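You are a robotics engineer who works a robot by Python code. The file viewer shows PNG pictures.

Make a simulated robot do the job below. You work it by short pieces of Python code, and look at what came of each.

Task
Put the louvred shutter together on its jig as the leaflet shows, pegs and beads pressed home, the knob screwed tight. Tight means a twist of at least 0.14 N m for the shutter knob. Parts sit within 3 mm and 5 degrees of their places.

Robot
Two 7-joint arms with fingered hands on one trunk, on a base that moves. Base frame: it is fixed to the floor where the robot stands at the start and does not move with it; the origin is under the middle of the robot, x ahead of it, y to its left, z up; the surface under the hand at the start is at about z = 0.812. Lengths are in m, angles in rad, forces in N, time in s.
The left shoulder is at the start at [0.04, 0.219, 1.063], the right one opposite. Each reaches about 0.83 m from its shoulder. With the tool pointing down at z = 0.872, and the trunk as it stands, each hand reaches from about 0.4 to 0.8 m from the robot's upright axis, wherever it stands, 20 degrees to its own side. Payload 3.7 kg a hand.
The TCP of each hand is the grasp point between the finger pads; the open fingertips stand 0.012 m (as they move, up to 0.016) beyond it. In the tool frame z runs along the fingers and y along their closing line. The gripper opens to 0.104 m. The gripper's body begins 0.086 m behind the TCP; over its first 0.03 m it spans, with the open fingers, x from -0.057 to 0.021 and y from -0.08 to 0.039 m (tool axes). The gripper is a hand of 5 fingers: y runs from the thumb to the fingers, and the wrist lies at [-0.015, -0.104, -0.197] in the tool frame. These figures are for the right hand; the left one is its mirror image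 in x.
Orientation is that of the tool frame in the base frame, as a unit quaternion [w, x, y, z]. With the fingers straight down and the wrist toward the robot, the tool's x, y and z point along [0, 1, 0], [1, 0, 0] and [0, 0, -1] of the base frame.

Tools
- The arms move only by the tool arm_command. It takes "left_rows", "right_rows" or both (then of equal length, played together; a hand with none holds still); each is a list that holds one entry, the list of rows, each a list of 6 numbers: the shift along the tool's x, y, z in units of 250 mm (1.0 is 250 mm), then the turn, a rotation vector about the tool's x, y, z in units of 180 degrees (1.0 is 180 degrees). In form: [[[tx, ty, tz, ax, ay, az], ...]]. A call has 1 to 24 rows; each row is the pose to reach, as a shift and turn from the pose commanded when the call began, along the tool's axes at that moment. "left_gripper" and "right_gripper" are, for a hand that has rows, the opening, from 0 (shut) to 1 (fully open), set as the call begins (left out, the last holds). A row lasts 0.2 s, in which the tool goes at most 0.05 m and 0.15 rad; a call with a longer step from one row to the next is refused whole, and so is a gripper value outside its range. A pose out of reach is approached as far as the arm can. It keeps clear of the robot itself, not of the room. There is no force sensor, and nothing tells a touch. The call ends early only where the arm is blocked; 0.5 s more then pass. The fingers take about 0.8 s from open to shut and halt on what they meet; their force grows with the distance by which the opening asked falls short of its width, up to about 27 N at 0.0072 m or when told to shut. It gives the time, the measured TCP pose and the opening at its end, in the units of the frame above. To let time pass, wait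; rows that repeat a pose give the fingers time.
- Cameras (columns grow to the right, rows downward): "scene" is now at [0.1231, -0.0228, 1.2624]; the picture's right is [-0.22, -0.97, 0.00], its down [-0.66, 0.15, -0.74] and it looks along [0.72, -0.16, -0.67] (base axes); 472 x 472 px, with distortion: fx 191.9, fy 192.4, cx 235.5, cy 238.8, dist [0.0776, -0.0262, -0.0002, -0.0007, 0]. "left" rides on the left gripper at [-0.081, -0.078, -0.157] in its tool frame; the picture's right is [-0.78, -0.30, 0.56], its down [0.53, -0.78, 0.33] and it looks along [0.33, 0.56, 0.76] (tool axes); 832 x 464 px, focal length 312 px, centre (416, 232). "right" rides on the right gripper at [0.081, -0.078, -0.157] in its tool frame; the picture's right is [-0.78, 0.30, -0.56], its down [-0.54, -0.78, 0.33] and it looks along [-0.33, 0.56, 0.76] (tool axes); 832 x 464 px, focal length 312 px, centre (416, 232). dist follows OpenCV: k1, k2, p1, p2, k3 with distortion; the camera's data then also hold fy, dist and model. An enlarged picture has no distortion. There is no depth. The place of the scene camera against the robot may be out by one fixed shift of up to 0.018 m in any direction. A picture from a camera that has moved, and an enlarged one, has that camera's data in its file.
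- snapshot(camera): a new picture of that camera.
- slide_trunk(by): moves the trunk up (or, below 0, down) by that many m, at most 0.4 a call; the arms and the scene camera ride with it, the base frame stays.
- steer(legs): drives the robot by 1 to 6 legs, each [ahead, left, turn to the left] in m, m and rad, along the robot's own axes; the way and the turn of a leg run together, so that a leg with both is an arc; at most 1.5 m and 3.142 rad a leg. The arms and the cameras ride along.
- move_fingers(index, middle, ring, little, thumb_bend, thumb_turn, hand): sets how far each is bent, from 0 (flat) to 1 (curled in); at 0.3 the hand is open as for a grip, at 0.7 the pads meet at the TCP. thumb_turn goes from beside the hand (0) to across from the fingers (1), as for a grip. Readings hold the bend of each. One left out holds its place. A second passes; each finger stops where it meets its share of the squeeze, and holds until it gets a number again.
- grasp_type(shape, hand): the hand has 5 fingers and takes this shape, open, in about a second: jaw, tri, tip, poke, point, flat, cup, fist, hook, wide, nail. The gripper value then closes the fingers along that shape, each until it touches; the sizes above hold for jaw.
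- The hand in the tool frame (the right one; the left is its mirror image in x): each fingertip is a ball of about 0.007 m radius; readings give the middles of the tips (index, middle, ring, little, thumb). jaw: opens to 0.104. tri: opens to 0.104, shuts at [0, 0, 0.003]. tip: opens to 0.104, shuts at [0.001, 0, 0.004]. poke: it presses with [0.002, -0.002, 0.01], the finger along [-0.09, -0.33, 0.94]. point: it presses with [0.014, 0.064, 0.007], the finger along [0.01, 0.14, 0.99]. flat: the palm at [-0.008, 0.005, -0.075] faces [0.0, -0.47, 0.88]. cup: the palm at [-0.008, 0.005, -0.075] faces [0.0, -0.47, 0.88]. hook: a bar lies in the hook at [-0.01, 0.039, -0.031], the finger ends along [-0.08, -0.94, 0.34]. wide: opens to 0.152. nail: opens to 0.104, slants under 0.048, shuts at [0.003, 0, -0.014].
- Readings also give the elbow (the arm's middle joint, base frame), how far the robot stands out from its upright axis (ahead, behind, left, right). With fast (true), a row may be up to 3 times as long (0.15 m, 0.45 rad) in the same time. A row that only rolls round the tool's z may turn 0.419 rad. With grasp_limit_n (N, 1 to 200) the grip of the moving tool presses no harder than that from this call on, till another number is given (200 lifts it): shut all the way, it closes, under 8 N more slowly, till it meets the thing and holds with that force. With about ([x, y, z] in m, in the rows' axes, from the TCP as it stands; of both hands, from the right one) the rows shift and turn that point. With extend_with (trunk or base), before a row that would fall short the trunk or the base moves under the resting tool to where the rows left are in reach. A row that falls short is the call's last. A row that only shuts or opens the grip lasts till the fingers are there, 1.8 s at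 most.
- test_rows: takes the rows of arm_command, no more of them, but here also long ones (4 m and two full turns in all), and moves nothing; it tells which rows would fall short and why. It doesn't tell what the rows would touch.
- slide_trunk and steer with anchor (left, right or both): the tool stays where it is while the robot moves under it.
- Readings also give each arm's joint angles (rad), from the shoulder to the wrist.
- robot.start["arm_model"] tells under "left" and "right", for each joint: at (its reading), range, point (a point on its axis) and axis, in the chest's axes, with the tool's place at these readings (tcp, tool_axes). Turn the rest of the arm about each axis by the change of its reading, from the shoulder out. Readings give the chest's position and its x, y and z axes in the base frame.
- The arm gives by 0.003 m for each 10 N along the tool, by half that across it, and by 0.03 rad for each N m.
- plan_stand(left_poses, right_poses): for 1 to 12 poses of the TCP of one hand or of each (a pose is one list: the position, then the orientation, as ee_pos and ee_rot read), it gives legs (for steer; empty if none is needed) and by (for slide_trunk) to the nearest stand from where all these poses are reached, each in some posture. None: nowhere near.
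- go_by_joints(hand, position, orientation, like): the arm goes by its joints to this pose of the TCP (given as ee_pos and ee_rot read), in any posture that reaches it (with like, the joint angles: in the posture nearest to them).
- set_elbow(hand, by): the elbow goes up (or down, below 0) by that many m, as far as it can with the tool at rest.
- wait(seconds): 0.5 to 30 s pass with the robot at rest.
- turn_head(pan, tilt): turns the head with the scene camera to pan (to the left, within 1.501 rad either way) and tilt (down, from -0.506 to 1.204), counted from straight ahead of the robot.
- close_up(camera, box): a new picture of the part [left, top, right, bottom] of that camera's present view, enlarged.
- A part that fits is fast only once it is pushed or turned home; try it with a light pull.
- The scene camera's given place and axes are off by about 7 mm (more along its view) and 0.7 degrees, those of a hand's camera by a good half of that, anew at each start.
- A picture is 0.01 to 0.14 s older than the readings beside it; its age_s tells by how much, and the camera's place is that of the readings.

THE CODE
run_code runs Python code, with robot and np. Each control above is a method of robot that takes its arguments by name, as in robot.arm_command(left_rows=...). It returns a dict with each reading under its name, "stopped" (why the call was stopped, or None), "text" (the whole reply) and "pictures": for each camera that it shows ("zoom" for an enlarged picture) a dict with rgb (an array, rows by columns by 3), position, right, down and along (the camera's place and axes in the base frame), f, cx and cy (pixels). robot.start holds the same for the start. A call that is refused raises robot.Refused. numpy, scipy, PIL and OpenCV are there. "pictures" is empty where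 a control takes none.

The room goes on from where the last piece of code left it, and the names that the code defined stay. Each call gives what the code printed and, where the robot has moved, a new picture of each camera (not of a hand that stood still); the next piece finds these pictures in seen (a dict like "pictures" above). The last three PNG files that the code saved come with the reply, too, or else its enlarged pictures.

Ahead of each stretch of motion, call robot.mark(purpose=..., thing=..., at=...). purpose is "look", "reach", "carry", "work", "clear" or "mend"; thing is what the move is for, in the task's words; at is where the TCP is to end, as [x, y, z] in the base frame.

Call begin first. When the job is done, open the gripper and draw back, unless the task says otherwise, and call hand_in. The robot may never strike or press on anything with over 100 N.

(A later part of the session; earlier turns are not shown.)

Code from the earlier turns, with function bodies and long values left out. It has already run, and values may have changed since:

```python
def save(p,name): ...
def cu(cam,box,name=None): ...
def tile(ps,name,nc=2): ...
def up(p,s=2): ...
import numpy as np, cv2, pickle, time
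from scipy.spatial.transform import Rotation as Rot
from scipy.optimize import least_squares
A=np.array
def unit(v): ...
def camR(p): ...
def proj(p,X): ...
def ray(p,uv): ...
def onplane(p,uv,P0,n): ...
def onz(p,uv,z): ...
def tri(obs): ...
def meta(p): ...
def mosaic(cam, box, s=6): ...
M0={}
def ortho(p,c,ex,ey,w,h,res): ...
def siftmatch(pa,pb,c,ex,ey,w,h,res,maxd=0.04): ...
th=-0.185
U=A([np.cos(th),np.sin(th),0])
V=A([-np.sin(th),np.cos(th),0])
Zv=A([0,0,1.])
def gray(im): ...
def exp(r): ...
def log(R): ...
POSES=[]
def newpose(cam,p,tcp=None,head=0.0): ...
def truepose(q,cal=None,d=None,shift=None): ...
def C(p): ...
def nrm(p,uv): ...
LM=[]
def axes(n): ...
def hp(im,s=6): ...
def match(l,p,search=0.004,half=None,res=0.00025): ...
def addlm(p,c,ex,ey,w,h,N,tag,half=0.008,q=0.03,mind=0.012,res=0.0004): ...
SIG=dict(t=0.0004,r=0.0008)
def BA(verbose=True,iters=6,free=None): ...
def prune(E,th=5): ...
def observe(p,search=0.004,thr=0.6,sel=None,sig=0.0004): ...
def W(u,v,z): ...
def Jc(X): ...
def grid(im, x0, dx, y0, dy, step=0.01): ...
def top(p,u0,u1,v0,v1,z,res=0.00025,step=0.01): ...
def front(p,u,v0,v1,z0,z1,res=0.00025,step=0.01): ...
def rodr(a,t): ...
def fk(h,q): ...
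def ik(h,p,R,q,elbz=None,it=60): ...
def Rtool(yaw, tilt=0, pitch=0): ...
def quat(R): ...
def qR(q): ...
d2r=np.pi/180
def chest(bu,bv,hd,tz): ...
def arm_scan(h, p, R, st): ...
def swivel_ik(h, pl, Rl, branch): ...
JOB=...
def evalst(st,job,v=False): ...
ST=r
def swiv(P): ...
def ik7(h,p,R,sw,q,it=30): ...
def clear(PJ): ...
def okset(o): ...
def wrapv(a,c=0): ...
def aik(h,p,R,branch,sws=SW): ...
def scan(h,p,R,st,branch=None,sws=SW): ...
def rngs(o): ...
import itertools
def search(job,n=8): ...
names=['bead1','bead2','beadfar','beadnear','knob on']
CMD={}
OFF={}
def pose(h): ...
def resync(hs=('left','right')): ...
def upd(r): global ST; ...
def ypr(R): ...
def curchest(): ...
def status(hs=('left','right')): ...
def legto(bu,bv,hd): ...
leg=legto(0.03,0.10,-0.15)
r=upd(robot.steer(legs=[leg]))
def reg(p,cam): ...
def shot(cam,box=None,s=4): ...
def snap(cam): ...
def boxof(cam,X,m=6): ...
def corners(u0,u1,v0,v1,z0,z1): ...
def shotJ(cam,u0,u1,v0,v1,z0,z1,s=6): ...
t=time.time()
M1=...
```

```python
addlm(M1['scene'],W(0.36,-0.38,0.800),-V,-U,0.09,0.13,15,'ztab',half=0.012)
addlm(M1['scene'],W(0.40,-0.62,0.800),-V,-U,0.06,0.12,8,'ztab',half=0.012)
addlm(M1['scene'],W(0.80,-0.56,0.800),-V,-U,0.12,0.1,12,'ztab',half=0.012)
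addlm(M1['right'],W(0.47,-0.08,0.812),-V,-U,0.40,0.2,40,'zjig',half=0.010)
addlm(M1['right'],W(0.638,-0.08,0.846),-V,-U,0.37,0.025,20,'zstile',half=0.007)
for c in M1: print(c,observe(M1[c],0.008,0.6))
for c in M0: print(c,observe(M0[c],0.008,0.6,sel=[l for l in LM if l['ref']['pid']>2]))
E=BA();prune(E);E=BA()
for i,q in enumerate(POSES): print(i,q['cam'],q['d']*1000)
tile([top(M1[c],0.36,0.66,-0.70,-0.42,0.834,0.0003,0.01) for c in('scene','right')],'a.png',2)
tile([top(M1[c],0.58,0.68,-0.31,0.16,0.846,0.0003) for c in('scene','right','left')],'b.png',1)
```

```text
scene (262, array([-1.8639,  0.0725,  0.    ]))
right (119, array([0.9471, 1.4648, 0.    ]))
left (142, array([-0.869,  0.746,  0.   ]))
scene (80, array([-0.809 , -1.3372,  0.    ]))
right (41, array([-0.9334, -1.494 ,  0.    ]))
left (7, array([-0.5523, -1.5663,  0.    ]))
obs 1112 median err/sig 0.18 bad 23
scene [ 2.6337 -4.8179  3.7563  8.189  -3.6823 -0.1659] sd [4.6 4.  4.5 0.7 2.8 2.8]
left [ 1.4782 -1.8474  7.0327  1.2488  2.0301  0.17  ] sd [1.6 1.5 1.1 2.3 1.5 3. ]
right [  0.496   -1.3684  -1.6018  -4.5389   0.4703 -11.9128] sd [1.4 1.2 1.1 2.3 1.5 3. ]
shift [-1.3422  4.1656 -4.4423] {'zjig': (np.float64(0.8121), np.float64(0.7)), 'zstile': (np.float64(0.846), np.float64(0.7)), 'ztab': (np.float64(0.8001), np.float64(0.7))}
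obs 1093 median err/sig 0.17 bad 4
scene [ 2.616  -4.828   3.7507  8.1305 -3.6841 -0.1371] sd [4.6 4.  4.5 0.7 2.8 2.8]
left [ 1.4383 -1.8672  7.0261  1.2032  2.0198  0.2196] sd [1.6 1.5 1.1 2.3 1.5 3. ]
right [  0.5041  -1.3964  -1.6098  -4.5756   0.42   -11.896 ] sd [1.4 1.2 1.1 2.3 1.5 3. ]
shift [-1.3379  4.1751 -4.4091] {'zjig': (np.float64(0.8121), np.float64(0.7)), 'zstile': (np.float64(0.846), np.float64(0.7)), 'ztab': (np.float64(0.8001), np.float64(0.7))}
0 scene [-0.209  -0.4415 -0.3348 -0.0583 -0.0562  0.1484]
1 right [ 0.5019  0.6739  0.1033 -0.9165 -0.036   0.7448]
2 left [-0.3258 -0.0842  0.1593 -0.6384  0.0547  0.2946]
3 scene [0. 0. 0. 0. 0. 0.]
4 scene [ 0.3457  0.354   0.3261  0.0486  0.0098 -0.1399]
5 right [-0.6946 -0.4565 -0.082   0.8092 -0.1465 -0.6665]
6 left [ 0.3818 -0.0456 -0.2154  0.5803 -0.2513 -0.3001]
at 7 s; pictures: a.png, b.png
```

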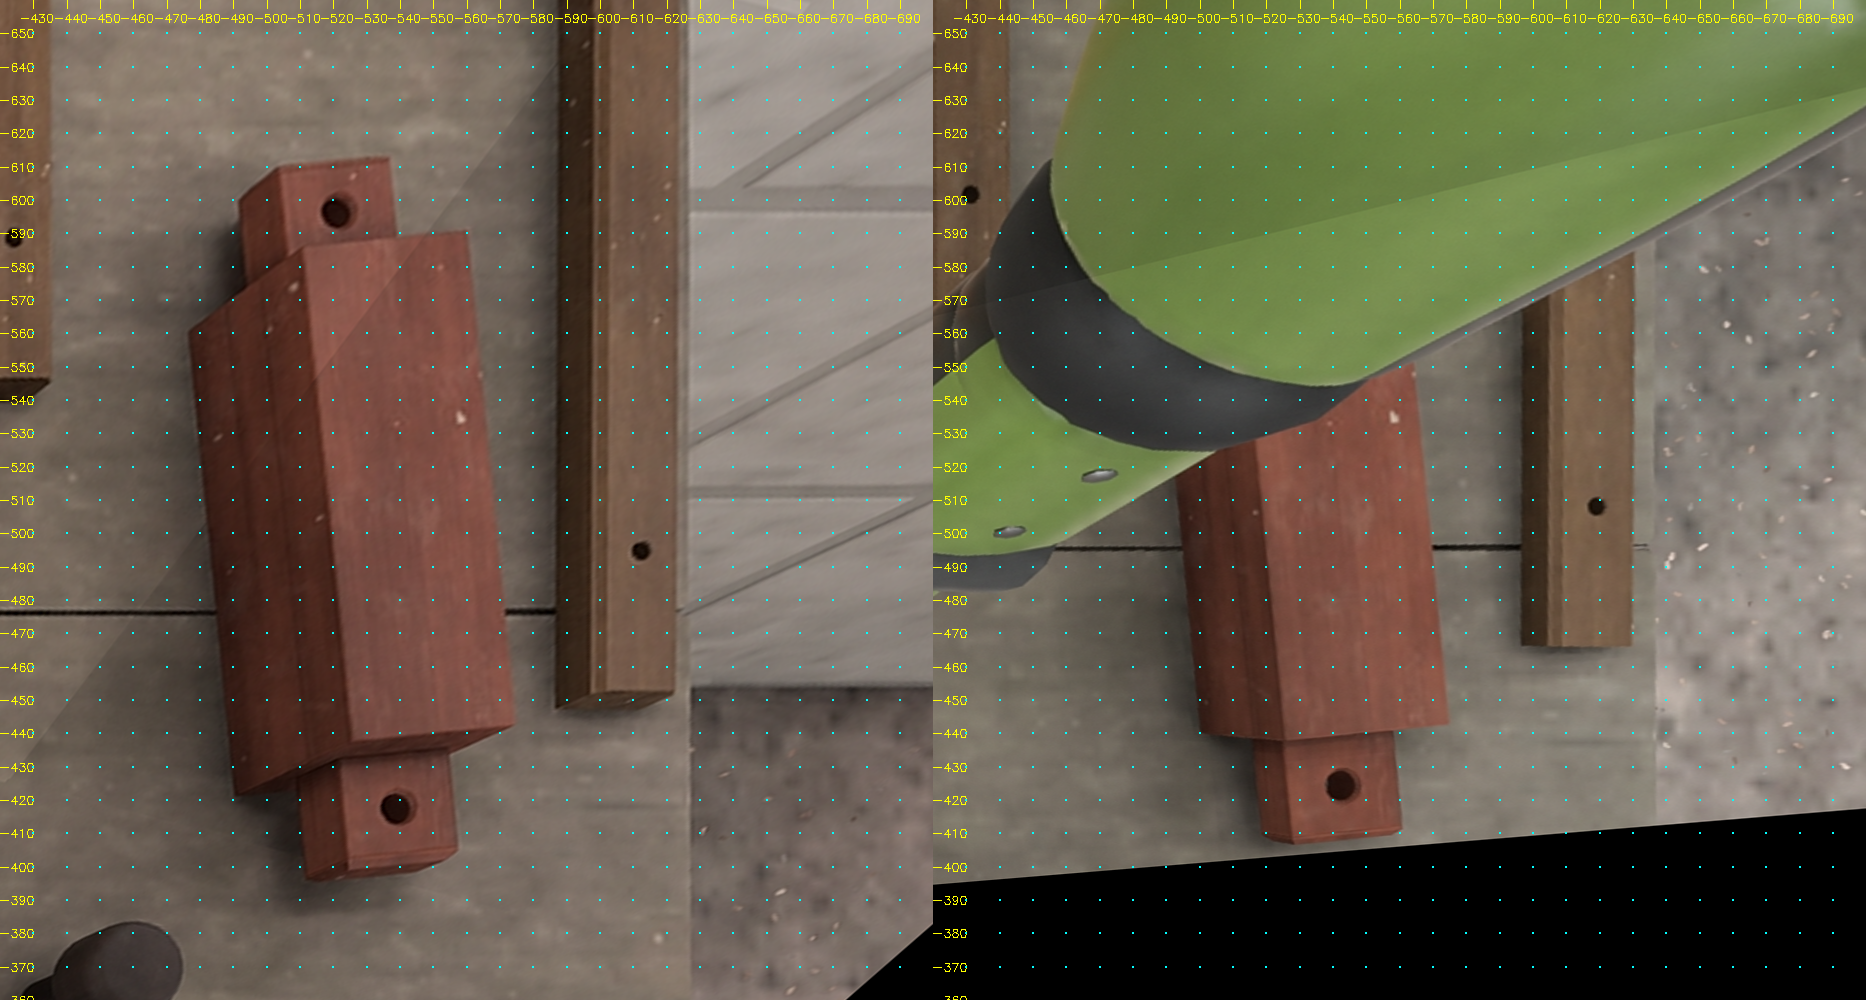

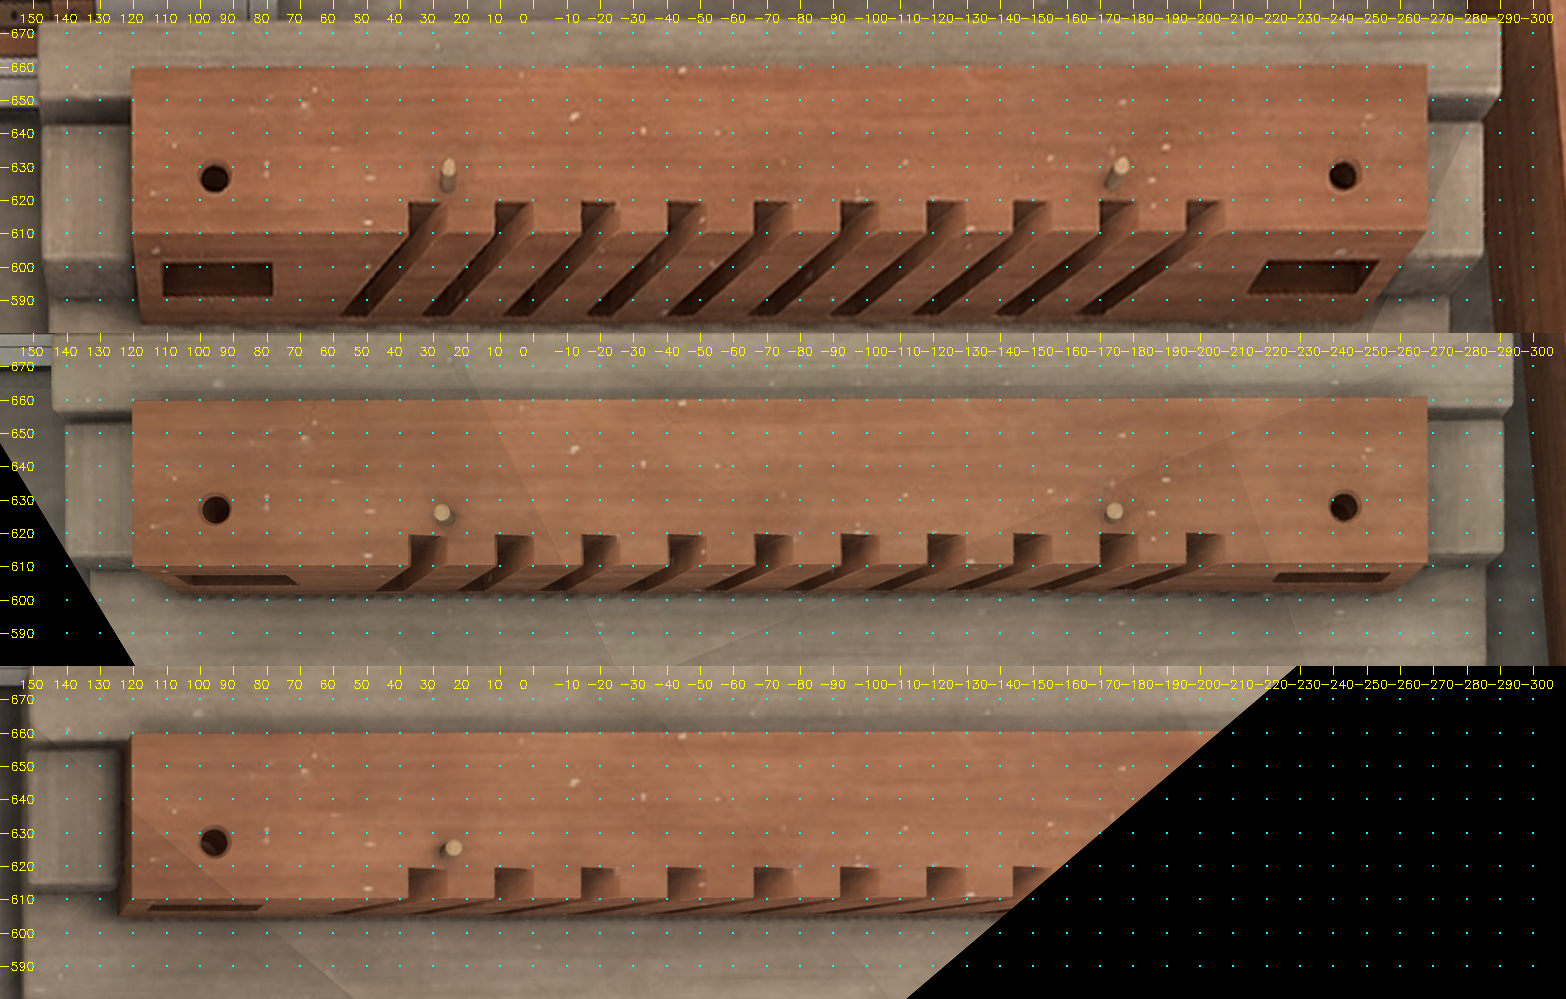

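```python
lib4=r'''
def boxedges(c,s,skip=(),inset=0.003):
    c,s=A(c,float),A(s,float)/2;E=[]
    for a in range(3):
        b,d=[i for i in range(3) if i!=a]
        for sb in(-1,1):
            for sd in(-1,1):
                n1=np.eye(3)[b]*sb;n2=np.eye(3)[d]*sd;m=c+n1*s+n2*s;e=np.eye(3)[a]*(s[a]-inset)
                nm=['-+'[int(sb>0)]+'xyz'[b],'-+'[int(sd>0)]+'xyz'[d]]
                if any(k in skip for k in nm) or ''.join(nm) in skip: continue
                E.append((m-e,m+e,n1,n2))
    return E
def edgehits(pc,E,t,R,search,seg=0.012,ming=2.0):
    out=[];img=pc['rgb'];H,Wd=img.shape[:2]
    for a,b,n1,n2 in E:
        a2,b2=t+R@a,t+R@b;vw=unit(pc['position']-(a2+b2)/2)
        if n1 is not None and max(vw@(R@n1),vw@(R@n2))<0.08: continue
        n=max(1,int(round(np.linalg.norm(b-a)/seg)))
        for i in range(n):
            s=(i+np.linspace(0.05,0.95,14))/n;Xm=a+(b-a)*s[:,None];X=t+Xm@R.T
            dep=((X-pc['position'])@pc['along'])
            if dep.min()<0.03: continue
            uv=proj(pc,X);d=uv[-1]-uv[0]
            if np.linalg.norm(d)<2: continue
            d=unit(d);nn=A([-d[1],d[0]]);sc=pc['f']/dep.mean();k=search*sc+2;o=np.arange(-k,k+.01,0.5)
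            g=(uv[:,None]+o[None,:,None]*nn).astype(np.float32)
            if g.min()<1 or g[...,0].max()>Wd-2 or g[...,1].max()>H-2: continue
            pr=cv2.remap(img,g[...,0],g[...,1],cv2.INTER_LINEAR).astype(float)
            if (pr.sum(2)==0).any(): continue
            pr=cv2.GaussianBlur(pr.mean(0)[None],(0,0),1.5)[0];gr=np.linalg.norm(pr[2:]-pr[:-2],axis=1);oo=o[1:-1]
            j=(gr*np.exp(-0.5*(oo/k)**2)).argmax()
            if j in(0,len(gr)-1) or gr[j]<ming or gr[j]<max(gr[j-1],gr[j+1]): continue
            off=oo[j]+0.5*(gr[j-1]-gr[j+1])/(2*(gr[j-1]-2*gr[j]+gr[j+1])-1e-9)
            out.append((Xm.mean(0),proj(pc,X.mean(0))+off*nn,nn,sc))
    return out
def fit(views,E,t,R,dof=(1,1,0,0,0,1),sched=(0.003,0.0015,0.0008),scale=False,seg=0.012,prior=(0.005,0.05),verbose=True,ming=2.0):
    # E: edges, or a list of edge lists (one a view). Shifts and turns along the part's own axes.
    pcs=[C(p) for p in views];idx=np.where(dof)[0];t=A(t,float);k=1.0;t0,R0=t.copy(),R.copy()
    Es=E if isinstance(E[0],list) else [E]*len(views)
    for s in sched:
        Hs=[edgehits(pc,[(a*k,b*k,c,d) for a,b,c,d in e],t,R,s,seg,ming) for pc,e in zip(pcs,Es)]
        Hs=[(pc,)+tuple(A(z) for z in zip(*h)) for pc,h in zip(pcs,Hs) if h]
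        def app(x):
            d=np.zeros(6);d[idx]=x[:len(idx)];return t+R@d[:3],R@exp(d[3:]),(1+x[-1] if scale else 1)
        def f(x):
            t2,R2,kk=app(x)
            return np.concatenate([((proj(pc,t2+kk*Xm@R2.T)-uv)*nn).sum(1)/sc for pc,Xm,uv,nn,sc in Hs]+[(t2-t0)/prior[0]*0.00015,log(R0.T@R2)/prior[1]*0.00015])*1000
        r=least_squares(f,np.zeros(len(idx)+scale),loss='cauchy',f_scale=max(0.15,s*200),x_scale=1e-3)
        t,R,kk=app(r.x);k*=kk
    e=r.fun[:-6];sd=np.sqrt(np.diag(np.linalg.pinv(r.jac.T@r.jac)))*0.15*1000
    if verbose: print('fit n',[len(h[1]) for h in Hs],'inl %.2f'%(abs(e)<0.3).mean(),'mad %.3f'%np.median(abs(e)),'sd',np.round(sd,2),'k %.4f'%k if scale else '')
    return (t,R,k) if scale else (t,R)
def overlay(p,E,t,R,pad=40,maxw=1100,col=(0,255,0),extra=None):
    pc=C(p);X=A([t+R@q for e in E for q in e[:2]]);uv=proj(pc,X);H,Wd=p['rgb'].shape[:2]
    x0,y0=np.maximum(uv.min(0)-pad,0).astype(int);x1,y1=np.minimum(uv.max(0)+pad,[Wd,H]).astype(int)
    s=min(4,maxw/max(x1-x0,y1-y0));im=cv2.resize(p['rgb'][y0:y1,x0:x1],None,fx=s,fy=s,interpolation=cv2.INTER_CUBIC if s>1 else cv2.INTER_AREA)
    for EE,tt,RR,cc in [(E,t,R,col)]+(extra or []):
      for a,b,n1,n2 in EE:
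        a2,b2=tt+RR@a,tt+RR@b;vw=unit(pc['position']-a2)
        if n1 is not None and max(vw@(RR@n1),vw@(RR@n2))<0.0: continue
        q=(proj(pc,np.linspace(a2,b2,2))-[x0,y0]+0.5)*s-0.5;n=max(2,int(np.linalg.norm(q[1]-q[0])/6))
        for z in np.linspace(q[0],q[1],n):
            x,y=int(round(z[0])),int(round(z[1]))
            if 0<=x<im.shape[1] and 0<=y<im.shape[0]: im[y,x]=cc; im[y,min(x+1,im.shape[1]-1)]=cc
    return im
def RJ(yaw=0): return np.stack([U,V,Zv],1)@exp([0,0,yaw])
def desc(t,R): return np.round(Jc(t)*1000,2),np.round(Rot.from_matrix(RJ().T@R).as_euler('ZYX',degrees=True),2)
'''
open('lib4.py','w').write(lib4);exec(lib4)
# part frames: origin at the middle of the top face; rail: x along its length; stile: x across (slots on -x), y along
RAIL=boxedges([0,0,-0.017],[0.150,0.05,0.034],skip=('-z',))
TEN=boxedges([0.0895,0,-0.017],[0.029,0.0335,0.0115],skip=('-x','+x'))+boxedges([-0.0895,0,-0.017],[0.029,0.0335,0.0115],skip=('-x','+x'))
STILE=boxedges([0,0,-0.017],[0.05,0.39,0.034],skip=('-z',))
t1,R1,k=fit(list(M1.values())+list(M0.values()),STILE,W(0.6353,-0.074,0.846),RJ(),dof=(1,1,1,0,0,1),scale=True);print(desc(t1,R1),k)
tB,RB=fit([M1['scene'],M1['right'],M0['scene']],RAIL,W(0.514,-0.543,0.834),RJ(5.3*d2r),dof=(1,1,1,0,0,1));print(desc(tB,RB))
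tile([overlay(M1['scene'],RAIL+TEN,tB,RB,maxw=700),overlay(M1['right'],RAIL+TEN,tB,RB,maxw=700)],'a.png')
```

```text
fit n [71, 75, 53, 76, 67, 24] inl 0.98 mad 0.105 sd [0.03 0.04 0.04 0.16 0.21] k 0.9962
(array([635.49, -73.87, 845.87]), array([0.11, 0.  , 0.  ])) 0.9962434881192599
fit n [35, 24, 31] inl 0.79 mad 0.189 sd [0.06 0.2  0.15 1.58] 
(array([ 515.02, -543.35,  833.52]), array([5.61, 0.  , 0.  ]))
at 7 s; pictures: a.png
```

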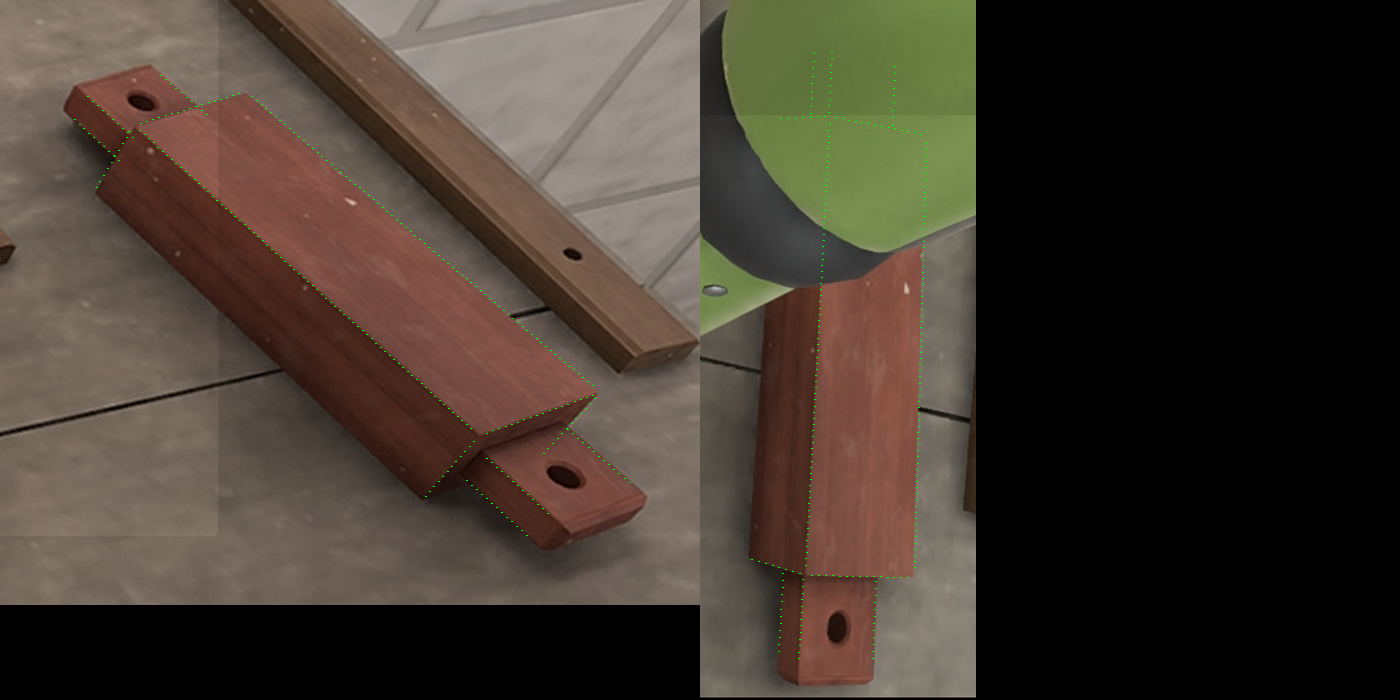

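```python
lib5=r'''
def wp(p,R,v=0.045,b=0.03,w=0.13): return dict(p=A(p,float),R=R,v=v,b=b,w=w)
def path(p0,R0,wps,acc=0.018,first=None):
    # rounded polyline in position and turn; returns poses at 0.2 s steps
    pts=[np.zeros(6)]+[np.r_[q['p']-p0,log(q['R']@R0.T)] for q in wps]
    L=lambda d,q:max(np.linalg.norm(d[:3]),np.linalg.norm(d[3:])*q['v']/q['w'])
    D=[pts[0]];Vm=[wps[0]['v']];cur=pts[0]
    def add(f,n,v):
        for s in np.linspace(0,1,n+1)[1:]: D.append(f(s));Vm.append(v)
    for i,q in enumerate(wps):
        a,b=pts[i],pts[i+1]
        if i+1<len(wps) and q['b']>0:
            c=pts[i+2];la,lc=max(L(b-a,q),1e-9),max(L(c-b,wps[i+1]),1e-9)
            e=b+(a-b)*min(q['b']/la,0.5 if i else 0.9);g=b+(c-b)*min(q['b']/lc,0.5 if i+2<len(wps) else 0.9);s0=cur
            add(lambda s:s0+(e-s0)*s,80,q['v']);add(lambda s:(1-s)**2*e+2*s*(1-s)*b+s*s*g,40,max(q['v'],wps[i+1]['v']));cur=g
        else:
            s0=cur;add(lambda s:s0+(b-s0)*s,80,q['v']);cur=b
    D=A(D);Vm=A(Vm);dd=np.diff(D,axis=0);w=min(q['w'] for q in wps)
    ds=np.maximum(np.linalg.norm(dd[:,:3],axis=1),np.linalg.norm(dd[:,3:],axis=1)*0.045/w)+1e-9
    v=Vm.copy();v[0]=min(v[0],0.004);v[-1]=min(v[-1],0.003)
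    for i in range(1,len(v)): v[i]=min(v[i],np.sqrt(v[i-1]**2+2*acc*ds[i-1]))
    for i in range(len(v)-2,-1,-1): v[i]=min(v[i],np.sqrt(v[i+1]**2+2*acc*ds[i]))
    T=np.r_[0,np.cumsum(ds*2/(v[1:]+v[:-1]))];n=max(1,int(np.ceil(T[-1])))
    X=np.stack([np.interp(np.linspace(0,T[-1],n+1)[1:],T,D[:,j]) for j in range(6)],1)
    return [(p0+x[:3],exp(x[3:])@R0) for x in X]
def rowsof(P,p0,R0): return [[float(z) for z in np.r_[R0.T@(p-p0)/0.25,log(R0.T@R)/np.pi]] for p,R in P]
def plan(h,wps,**k):
    dp,dR=OFF[h];return path(*CMD[h],[dict(q,p=q['p']-dp,R=dR.T@q['R']) for q in wps],**k)
def play(Ps,grip={},free=True,test=True,**kw):
    n=max(len(P) for P in Ps.values());Ps={h:P+[P[-1]]*(n-len(P)) for h,P in Ps.items()}
    for i in range(0,n,24):
        a={h+'_rows':[rowsof(P[i:i+24],*CMD[h])] for h,P in Ps.items()}
        if test:
            tr=robot.test_rows(**a)['text']
            if 'every row is in reach' not in tr: print(tr); raise RuntimeError('not in reach')
        if i==0: a.update({h+'_gripper':float(np.clip(g,0,1)) for h,g in grip.items()})
        r=upd(robot.arm_command(**a,**kw))
        for h,P in Ps.items(): CMD[h]=P[i:i+24][-1]
        if r.get('stopped'): print(r['text']);resync(list(Ps));return r
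    for h in Ps:
        p,R=pose(h);dp,dR=p-CMD[h][0],R@CMD[h][1].T
        print(h,'rows',n,'dev from aim mm',np.round(Jc(dp-OFF[h][0])*1000,2),'mrad',np.round(Jc(log(dR@OFF[h][1].T))*1000,1))
        if free: OFF[h]=(dp,dR)
    return r
def move(h,wps,grip=None,free=True,pre=0,post=0,acc=0.018,**kw):
    P=plan(h,wps,acc=acc);P=[CMD[h]]*pre+P+[P[-1]]*post
    return play({h:P},{} if grip is None else {h:grip},free,**kw)
def grip(h,g,**kw): return play({h:[CMD[h]]},{h:g},free=False,test=False,**kw)
def aim(h): return CMD[h][0]+OFF[h][0],OFF[h][1]@CMD[h][1]
def preview(h,P,sws=(-45,-30,-15,0,15,30),step=3):
    for p,R in P[::-1][::step][::-1]:
        o=scan(h,p,R,curchest(),sws=A(sws))
        print(np.round(Jc(p),3),np.round(ypr(R)), 'far' if o is None else 'mg %s pillar %s wall %s'%(np.round(o['mg'],2),np.round(o['dp'],2),np.round(o['dw'].min(),2)))
'''
open('lib5.py','w').write(lib5);exec(lib5)
Rg=Rtool((5.6-90)*d2r); pg=tB+RB@A([0.004,0,-0.013])
wps=[wp(pg+[0,0,0.13],Rg,b=0.05),wp(pg+[0,0,0.06],Rg)]
P=plan('right',wps);print(len(P));preview('right',P,step=2)
print(robot.test_rows(right_rows=[rowsof(P,*CMD['right'])])['text'])
```

```text
14
[ 0.535 -0.235  1.16 ] [-16.   0.  -0.] mg [0.03 0.19 0.37 0.57 0.55 0.22] pillar [0.19 0.16 0.14 0.13 0.15 0.17] wall 1.0
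[ 0.531 -0.299  1.117] [-30.   0.  -0.] mg [0.06 0.2  0.37 0.55 0.48 0.21] pillar [0.17 0.14 0.12 0.12 0.13 0.16] wall 1.02
[ 0.528 -0.364  1.072] [-45.   0.  -0.] mg [0.11 0.22 0.37 0.54 0.45 0.26] pillar [0.15 0.13 0.11 0.11 0.12 0.14] wall 1.03
[ 0.525 -0.429  1.028] [-59.   0.  -0.] mg [0.13 0.27 0.39 0.54 0.47 0.25] pillar [0.15 0.12 0.11 0.11 0.11 0.13] wall 1.03
[ 0.522 -0.493  0.984] [-73.   0.  -0.] mg [0.02 0.24 0.44 0.55 0.56 0.18] pillar [0.15 0.13 0.11 0.11 0.11 0.13] wall 1.03
[ 0.519 -0.541  0.92 ] [-84.   0.  -0.] mg [-0.07  0.16  0.38  0.59  0.69  0.33] pillar [0.16 0.14 0.13 0.12 0.13 0.14] wall 1.02
[ 0.519 -0.543  0.881] [-84.   0.   0.] mg [-0.09  0.13  0.34  0.56  0.75  0.39] pillar [0.16 0.15 0.14 0.13 0.13 0.14] wall 1.01
every row is in reach
right fingertips at the last pose, as now bent (base frame): [[0.409, -0.687, 0.879], [0.392, -0.687, 0.878], [0.375, -0.685, 0.882], [0.361, -0.682, 0.901], [0.414, -0.57, 0.88]]
at 7 s; pictures: scene
```

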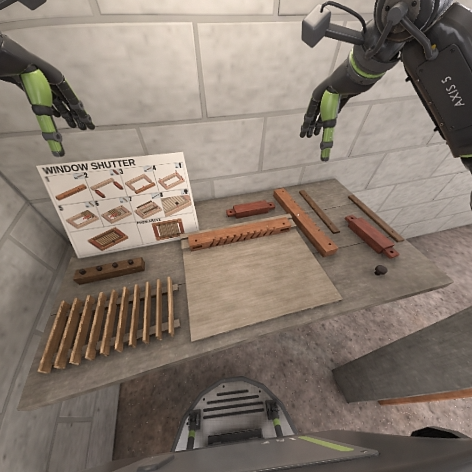

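```python
robot.mark(purpose='reach',thing='right rail',at=list(pg))
move('right',wps,grip=0.75);status()
print(ST['right_fingertips'],ST['right_bend'])
```

```text
right rows 14 dev from aim mm [-1.65 -0.25  2.48] mrad [2.  0.3 3.2]
t 11.3 base [0.0329 0.0982] -0.158 chest z 1.1764
left [0.6    0.2611 1.2157] [-9.19  0.09  0.07] w 0.1036 q [ 1.595  0.693 -0.756  1.592  1.082 -1.923  0.614] sw -38 elb [0.389 0.459 1.198] clr [0.825 0.206 0.358]
right [ 0.5173 -0.5432  0.883 ] [-84.22   0.11  -0.  ] w 0.0775 q [ 1.192  0.878 -1.171  0.955 -2.464  1.388 -1.717] sw -11 elb [ 0.203 -0.385  1.104] clr [0.128 0.788 0.252]
[[0.0063, 0.0462, 0.0049], [-0.011, 0.046, 0.0039], [-0.0266, 0.0464, 0.0002], [-0.043, 0.0476, -0.014], [-0.0002, -0.0475, 0.0034]] [0.4, 0.4, 0.4, 0.4, 0.4, 0.99]
at 11 s; pictures: scene, right
```

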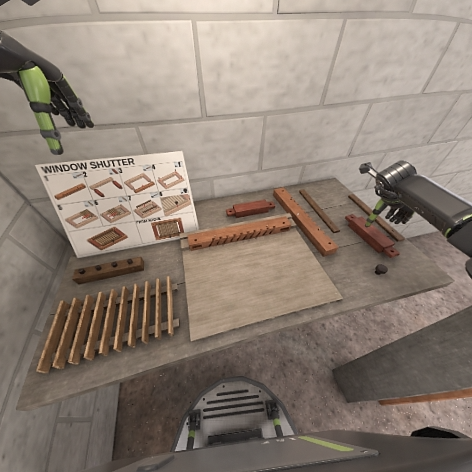

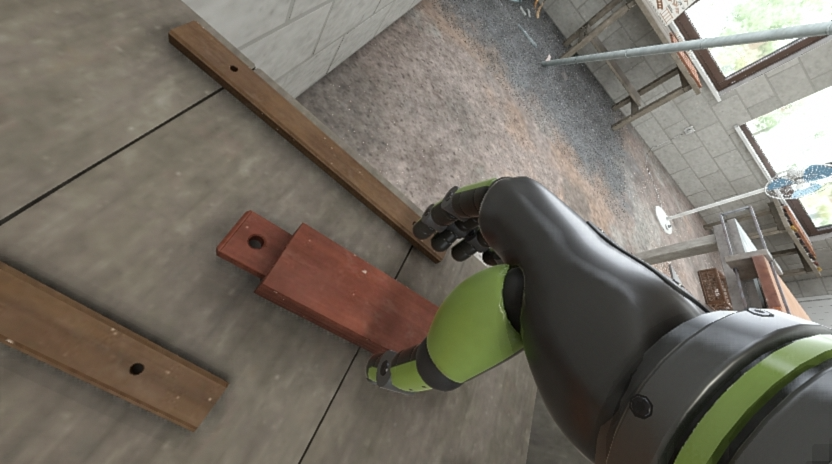

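```python
src=open('lib2.py').read()
src=src.replace("        if 'zjig' in tags:","""        for la,lb,dist,s_ in DIST:
            ia=[i for i,l in enumerate(L) if l is la][0];ib=[i for i,l in enumerate(L) if l is lb][0];dv=X[ia]-X[ib];dn=np.linalg.norm(dv)
            rows.append([m]*6);cols.append(list(range(nb+3*ia,nb+3*ia+3))+list(range(nb+3*ib,nb+3*ib+3)));vals.append(np.r_[dv,-dv]/dn/s_);res.append([(dn-dist)/s_]);m+=1
        if 'zjig' in tags:""")
open('lib2.py','w').write(src);exec(src[src.index('def BA('):])
Ls=sorted([l for l in LM if l['tag']=='zstile' and len(l['obs'])>=4],key=lambda l:l['X']@V)
DIST=[(Ls[i],Ls[-1-i],np.linalg.norm(Ls[i]['X']-Ls[-1-i]['X'])/0.99624,0.0002) for i in range(3)];print([d[2] for d in DIST])
M2={'scene':shot('scene',[150,160,440,350],6),'right':shot('right',[0,0,520,464],3),'left':shot('left',[480,100,832,464],3)}
addlm(M2['right'],W(0.62,-0.53,0.800),-V,-U,0.10,0.16,30,'ztab',half=0.010,q=0.01)
addlm(M2['right'],W(0.75,-0.55,0.800),-V,-U,0.12,0.10,20,'ztab',half=0.010,q=0.01)
addlm(M2['right'],W(0.56,-0.54,0.834),-V,-U,0.03,0.05,6,'railB',half=0.007,q=0.01)
for c in M2: print(c,observe(M2[c],0.005,0.6))
for M in(M0,M1):
    for c in M: observe(M[c],0.005,0.6,sel=[l for l in LM if l['ref'] is M2['right']])
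E=BA(False);prune(E);E=BA()
for i,q in enumerate(POSES): print(i,q['cam'],q['d']*1000)
t1,R1,k=fit(list(M1.values())+list(M0.values()),STILE,t1,R1,dof=(1,1,1,0,0,1),scale=True);print(desc(t1,R1),k)
tB,RB=fit([M1['scene'],M1['right'],M0['scene'],M2['right']],RAIL,tB,RB,dof=(1,1,1,0,0,1));print(desc(tB,RB))
tB2,RB2=fit([M2['right']],RAIL,tB,RB);print(desc(tB2,RB2))
tile([overlay(M2['scene'],RAIL+TEN,tB,RB,maxw=700),overlay(M2['right'],RAIL+TEN,tB,RB,maxw=900)],'a.png')
```

```text
[np.float64(0.2985233718932884), np.float64(0.28400047971335074), np.float64(0.2715788353710514)]
scene (280, array([-0.5184, -0.252 ,  0.    ]))
right (2, array([0.4312, 0.9628, 0.    ]))
left (106, array([-1.8571, -0.9147,  0.    ]))
obs 1605 median err/sig 0.21 bad 7
scene [ 1.8531 -3.8319  2.2262  8.2632 -4.78   -0.9166] sd [4.4 3.7 4.  0.6 1.8 1.9]
left [-1.008  -1.1441  6.2076  0.8759  0.9232 -0.9345] sd [0.7 1.3 0.9 1.5 1.  2. ]
right [  0.9577  -2.1557  -3.1109  -3.5034   0.2949 -12.5538] sd [0.7 0.5 0.8 1.5 1.  2. ]
shift [-1.0549  3.7776 -3.0645] {'zjig': (np.float64(0.812), np.float64(0.7)), 'zstile': (np.float64(0.846), np.float64(0.7)), 'ztab': (np.float64(0.8), np.float64(0.7))}
0 scene [-0.2039 -0.5641 -0.5007 -0.0122 -0.0517  0.1333]
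1 right [ 0.5905  0.8775 -0.1849 -1.0617  0.1439  0.783 ]
2 left [-0.4671 -0.3088 -0.1391 -0.855   0.4772  0.1107]
3 scene [0. 0. 0. 0. 0. 0.]
4 scene [ 0.1702  0.2866  0.3356 -0.018   0.0409 -0.1312]
5 right [-0.872  -0.5787 -0.0157  1.1891 -0.0217 -0.6182]
6 left [-0.0753 -0.3854 -0.057   0.5807  0.3084 -0.4811]
7 scene [ 0.2122  0.1837  0.159   0.0236 -0.0274  0.0173]
8 right [-0.0253 -0.0335  0.2385 -0.4152  0.2014 -0.0731]
9 left [ 0.6707  0.5227  0.1583  0.0438 -1.0307  0.3788]
fit n [73, 76, 54, 74, 65, 23] inl 0.97 mad 0.104 sd [0.03 0.04 0.04 0.16 0.21] k 0.9998
(array([636.08, -73.  , 845.91]), array([0.18, 0.  , 0.  ])) 0.9998493079884871
fit n [34, 22, 32, 26] inl 0.90 mad 0.143 sd [0.05 0.07 0.08 0.91] 
(array([ 515.47, -544.15,  833.58]), array([5.73, 0.  , 0.  ]))
fit n [22] inl 0.95 mad 0.103 sd [0.14 0.07 1.58] 
(array([ 515.38, -544.12,  833.58]), array([5.7, 0. , 0. ]))
at 11 s; pictures: a.png
```

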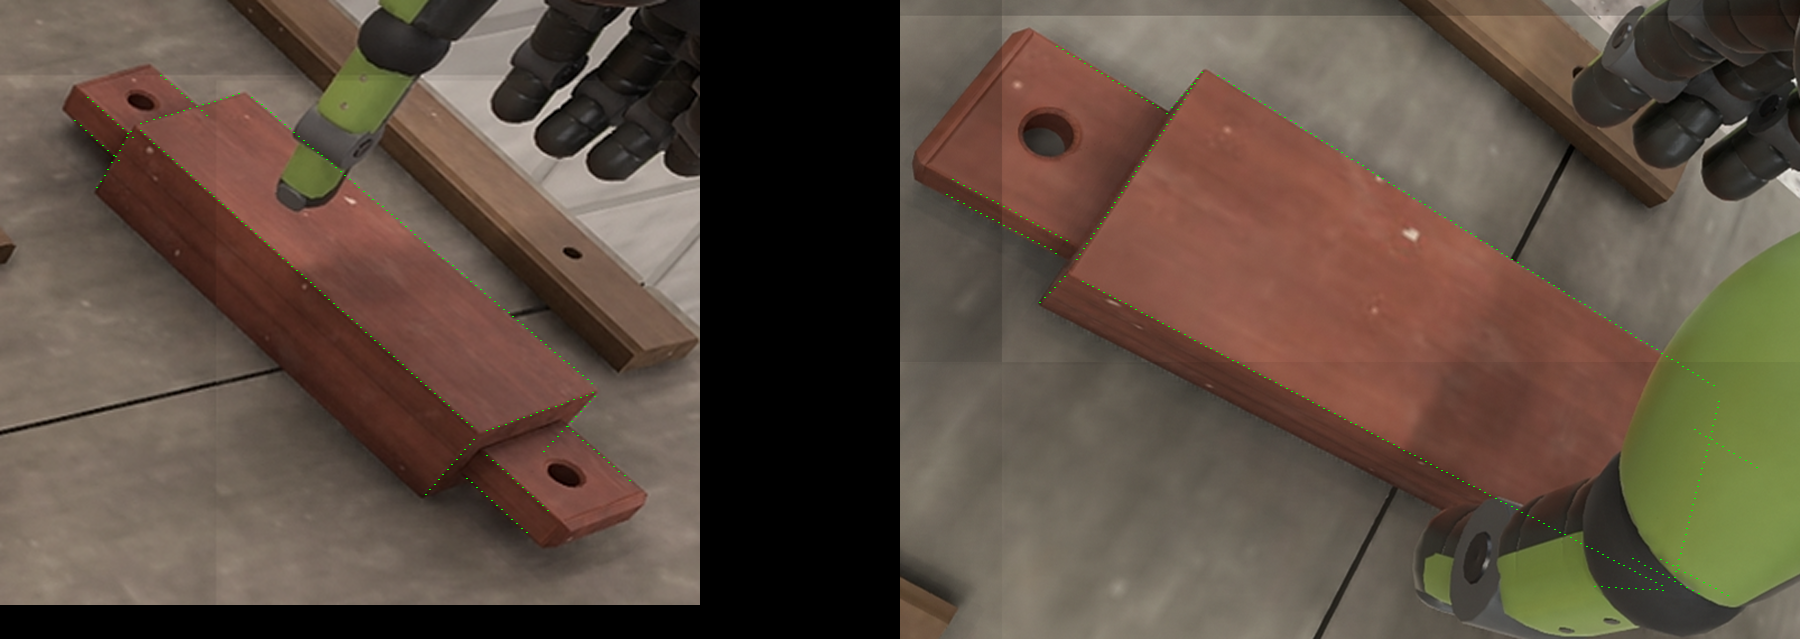

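```python
SIG.update(t=0.0006,r=0.001)
Rg=Rtool((5.7-90)*d2r); pg=tB+RB@A([0.004,0,-0.0125])
move('right',[wp(pg,Rg,v=0.025)])
grip('right',0);status(['right']);print(ST['right_fingertips'],ST['right_bend'])
```

```text
right rows 4 dev from aim mm [ 0.31 -0.94  0.12] mrad [ 3.7  2.5 -4.5]
right rows 1 dev from aim mm [-0.41  0.02 -0.1 ] mrad [-0.  0. -2.]
t 15.1 base [0.0329 0.0982] -0.158 chest z 1.1764
right [ 0.5194 -0.5447  0.8211] [-84.67   0.22  -0.13] w 0.0371 q [ 1.11   0.805 -1.196  0.819 -2.477  1.251 -1.677] sw -9 elb [ 0.214 -0.37   1.079] clr [0.144 0.788 0.189]
[[0.0062, 0.0085, 0.0045], [-0.0113, 0.0169, 0.0039], [-0.0267, 0.0108, 0.0003], [-0.0418, 0.0146, -0.0123], [-0.0004, -0.043, 0.0028]] [0.68, 0.62, 0.67, 0.66, 0.47, 0.99]
at 15 s; pictures: scene, right
```

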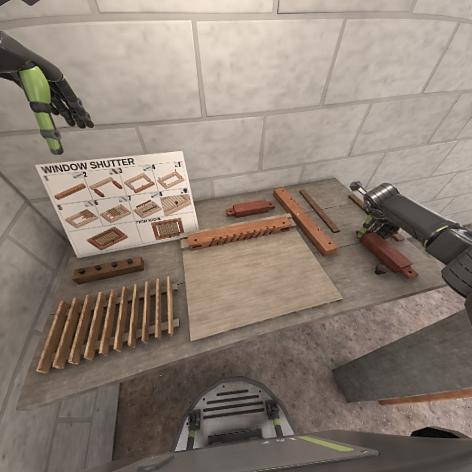

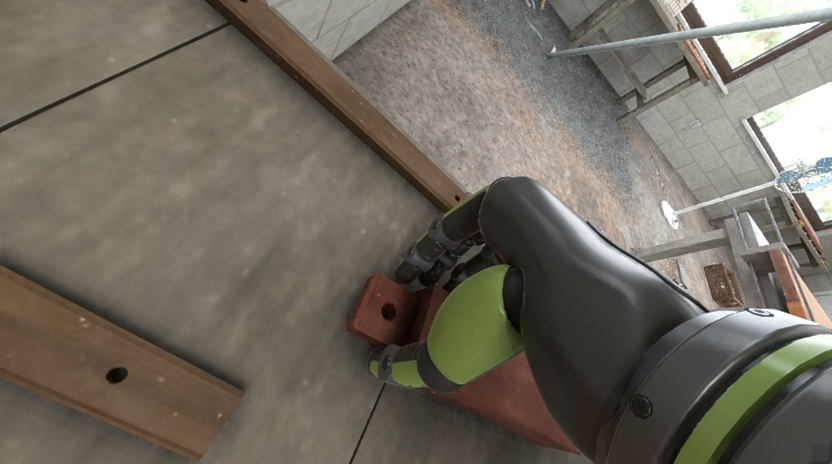

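```python
M3={'scene':shotJ('scene',0.28,0.62,-0.68,-0.42,0.8,0.9),'right':shot('right',[300,170,620,464],3)}
save(up(M3['scene'],1.6),'a.png');save(M3['right'],'b.png')
save(top(M3['scene'],0.28,0.62,-0.70,-0.42,0.834,0.0003,0.02),'c.png')
```

```text
at 15 s; pictures: a.png, b.png, c.png
```

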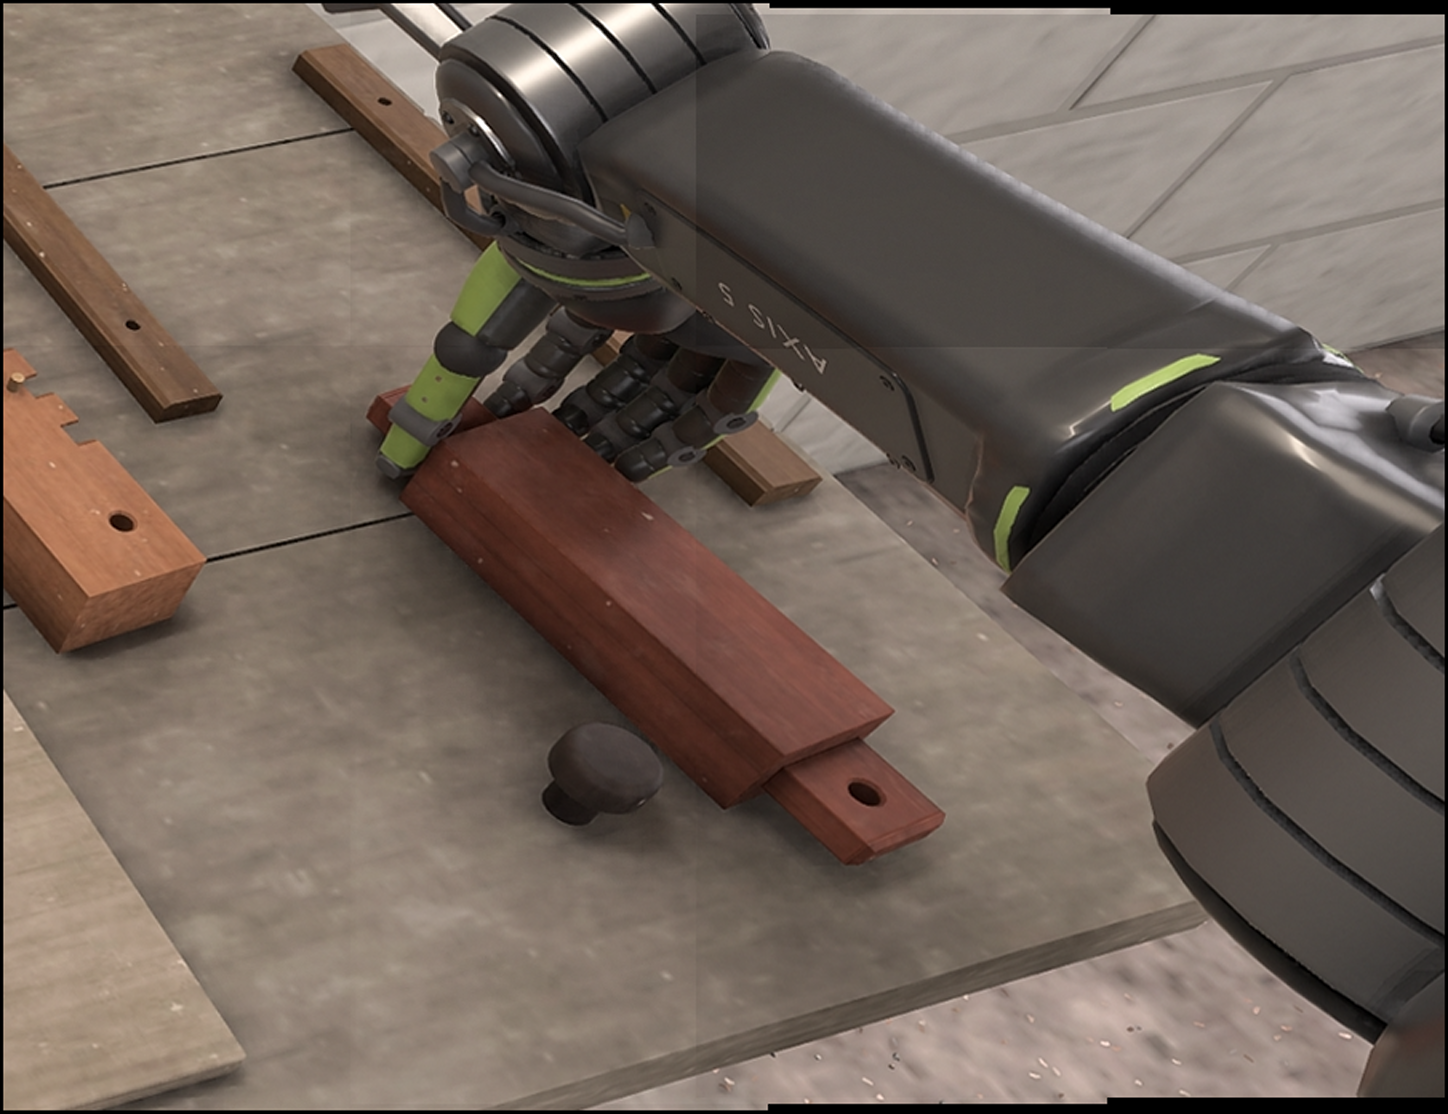

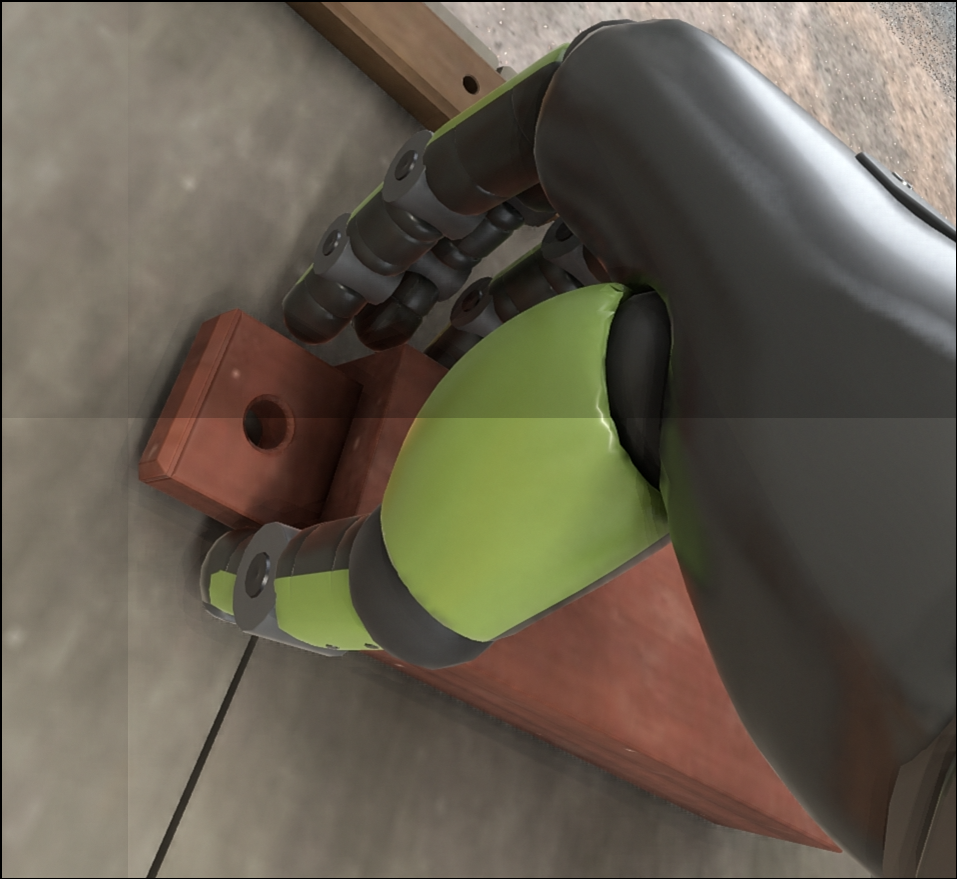

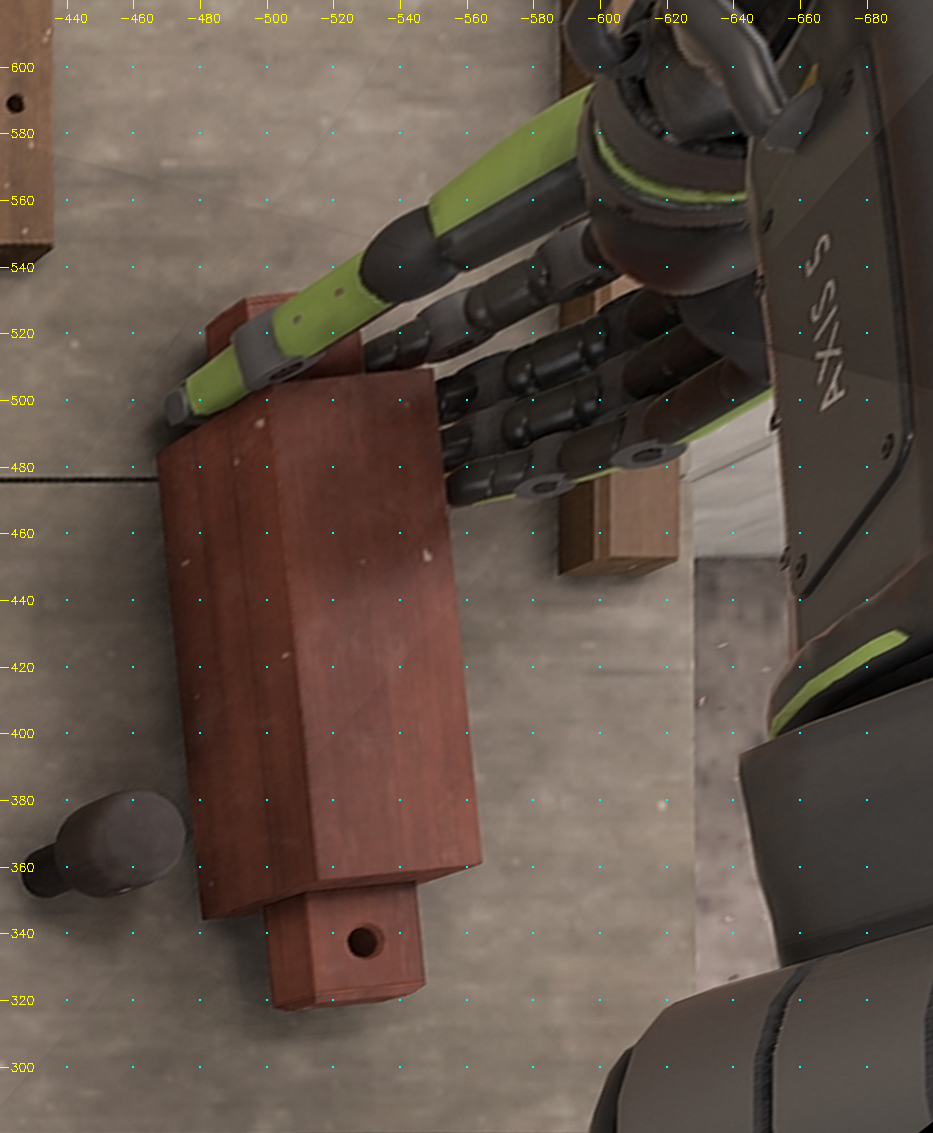

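```python
observe(M3['scene'],0.004,0.7);observe(M3['right'],0.004,0.7);E=BA(False)
tB,RB=fit([M3['scene'],M3['right']],RAIL+TEN,W(0.433,-0.532,0.834),RJ(5.5*d2r),dof=(1,1,1,1,1,1),sched=(0.005,0.003,0.0015,0.0008));print(desc(tB,RB))
tile([overlay(M3['scene'],RAIL+TEN,tB,RB,maxw=700),overlay(M3['right'],RAIL+TEN,tB,RB,maxw=700)],'a.png')
Rg=Rtool((5.5-90)*d2r)
for du in(0.0,0.015,0.03):
    pg=tB+RB@A([du,0,-0.0125]);preview('right',[(pg,Rg),(pg+[0,0,0.06],Rg),(W(0.47,-0.4,0.88),Rg)],step=1)
```

```text
fit n [41, 25] inl 0.73 mad 0.118 sd [0.08 0.05 0.08 2.68 1.6  0.87] 
(array([ 433.47, -532.84,  833.8 ]), array([5.77, 0.16, 0.03]))
[ 0.433 -0.533  0.821] [-85.   0.   0.] mg [-0.13  0.06  0.25  0.42  0.59  0.33] pillar [0.14 0.12 0.1  0.09 0.09 0.1 ] wall 1.02
[ 0.433 -0.533  0.881] [-85.   0.   0.] mg [-0.08  0.13  0.32  0.51  0.66  0.16] pillar [0.13 0.11 0.1  0.09 0.09 0.09] wall 1.04
[ 0.47 -0.4   0.88] [-85.   0.   0.] mg [-0.13  0.11  0.22  0.35  0.5   0.23] pillar [0.18 0.14 0.12 0.11 0.11 0.13] wall 1.0
[ 0.448 -0.531  0.821] [-85.   0.   0.] mg [-0.14  0.06  0.25  0.43  0.61  0.36] pillar [0.14 0.12 0.11 0.1  0.1  0.1 ] wall 1.02
[ 0.448 -0.531  0.881] [-85.   0.   0.] mg [-0.09  0.13  0.32  0.51  0.67  0.21] pillar [0.13 0.11 0.1  0.09 0.09 0.1 ] wall 1.03
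[ 0.47 -0.4   0.88] [-85.   0.   0.] mg [-0.13  0.11  0.22  0.35  0.5   0.23] pillar [0.18 0.14 0.12 0.11 0.11 0.13] wall 1.0
[ 0.463 -0.53   0.821] [-85.   0.   0.] mg [-0.14  0.06  0.26  0.45  0.62  0.38] pillar [0.15 0.13 0.11 0.11 0.1  0.11] wall 1.02
[ 0.463 -0.53   0.881] [-85.   0.   0.] mg [-0.09  0.12  0.33  0.52  0.69  0.25] pillar [0.14 0.12 0.1  0.1  0.1  0.1 ] wall 1.03
[ 0.47 -0.4   0.88] [-85.   0.   0.] mg [-0.13  0.11  0.22  0.35  0.5   0.23] pillar [0.18 0.14 0.12 0.11 0.11 0.13] wall 1.0
at 15 s; pictures: a.png
```

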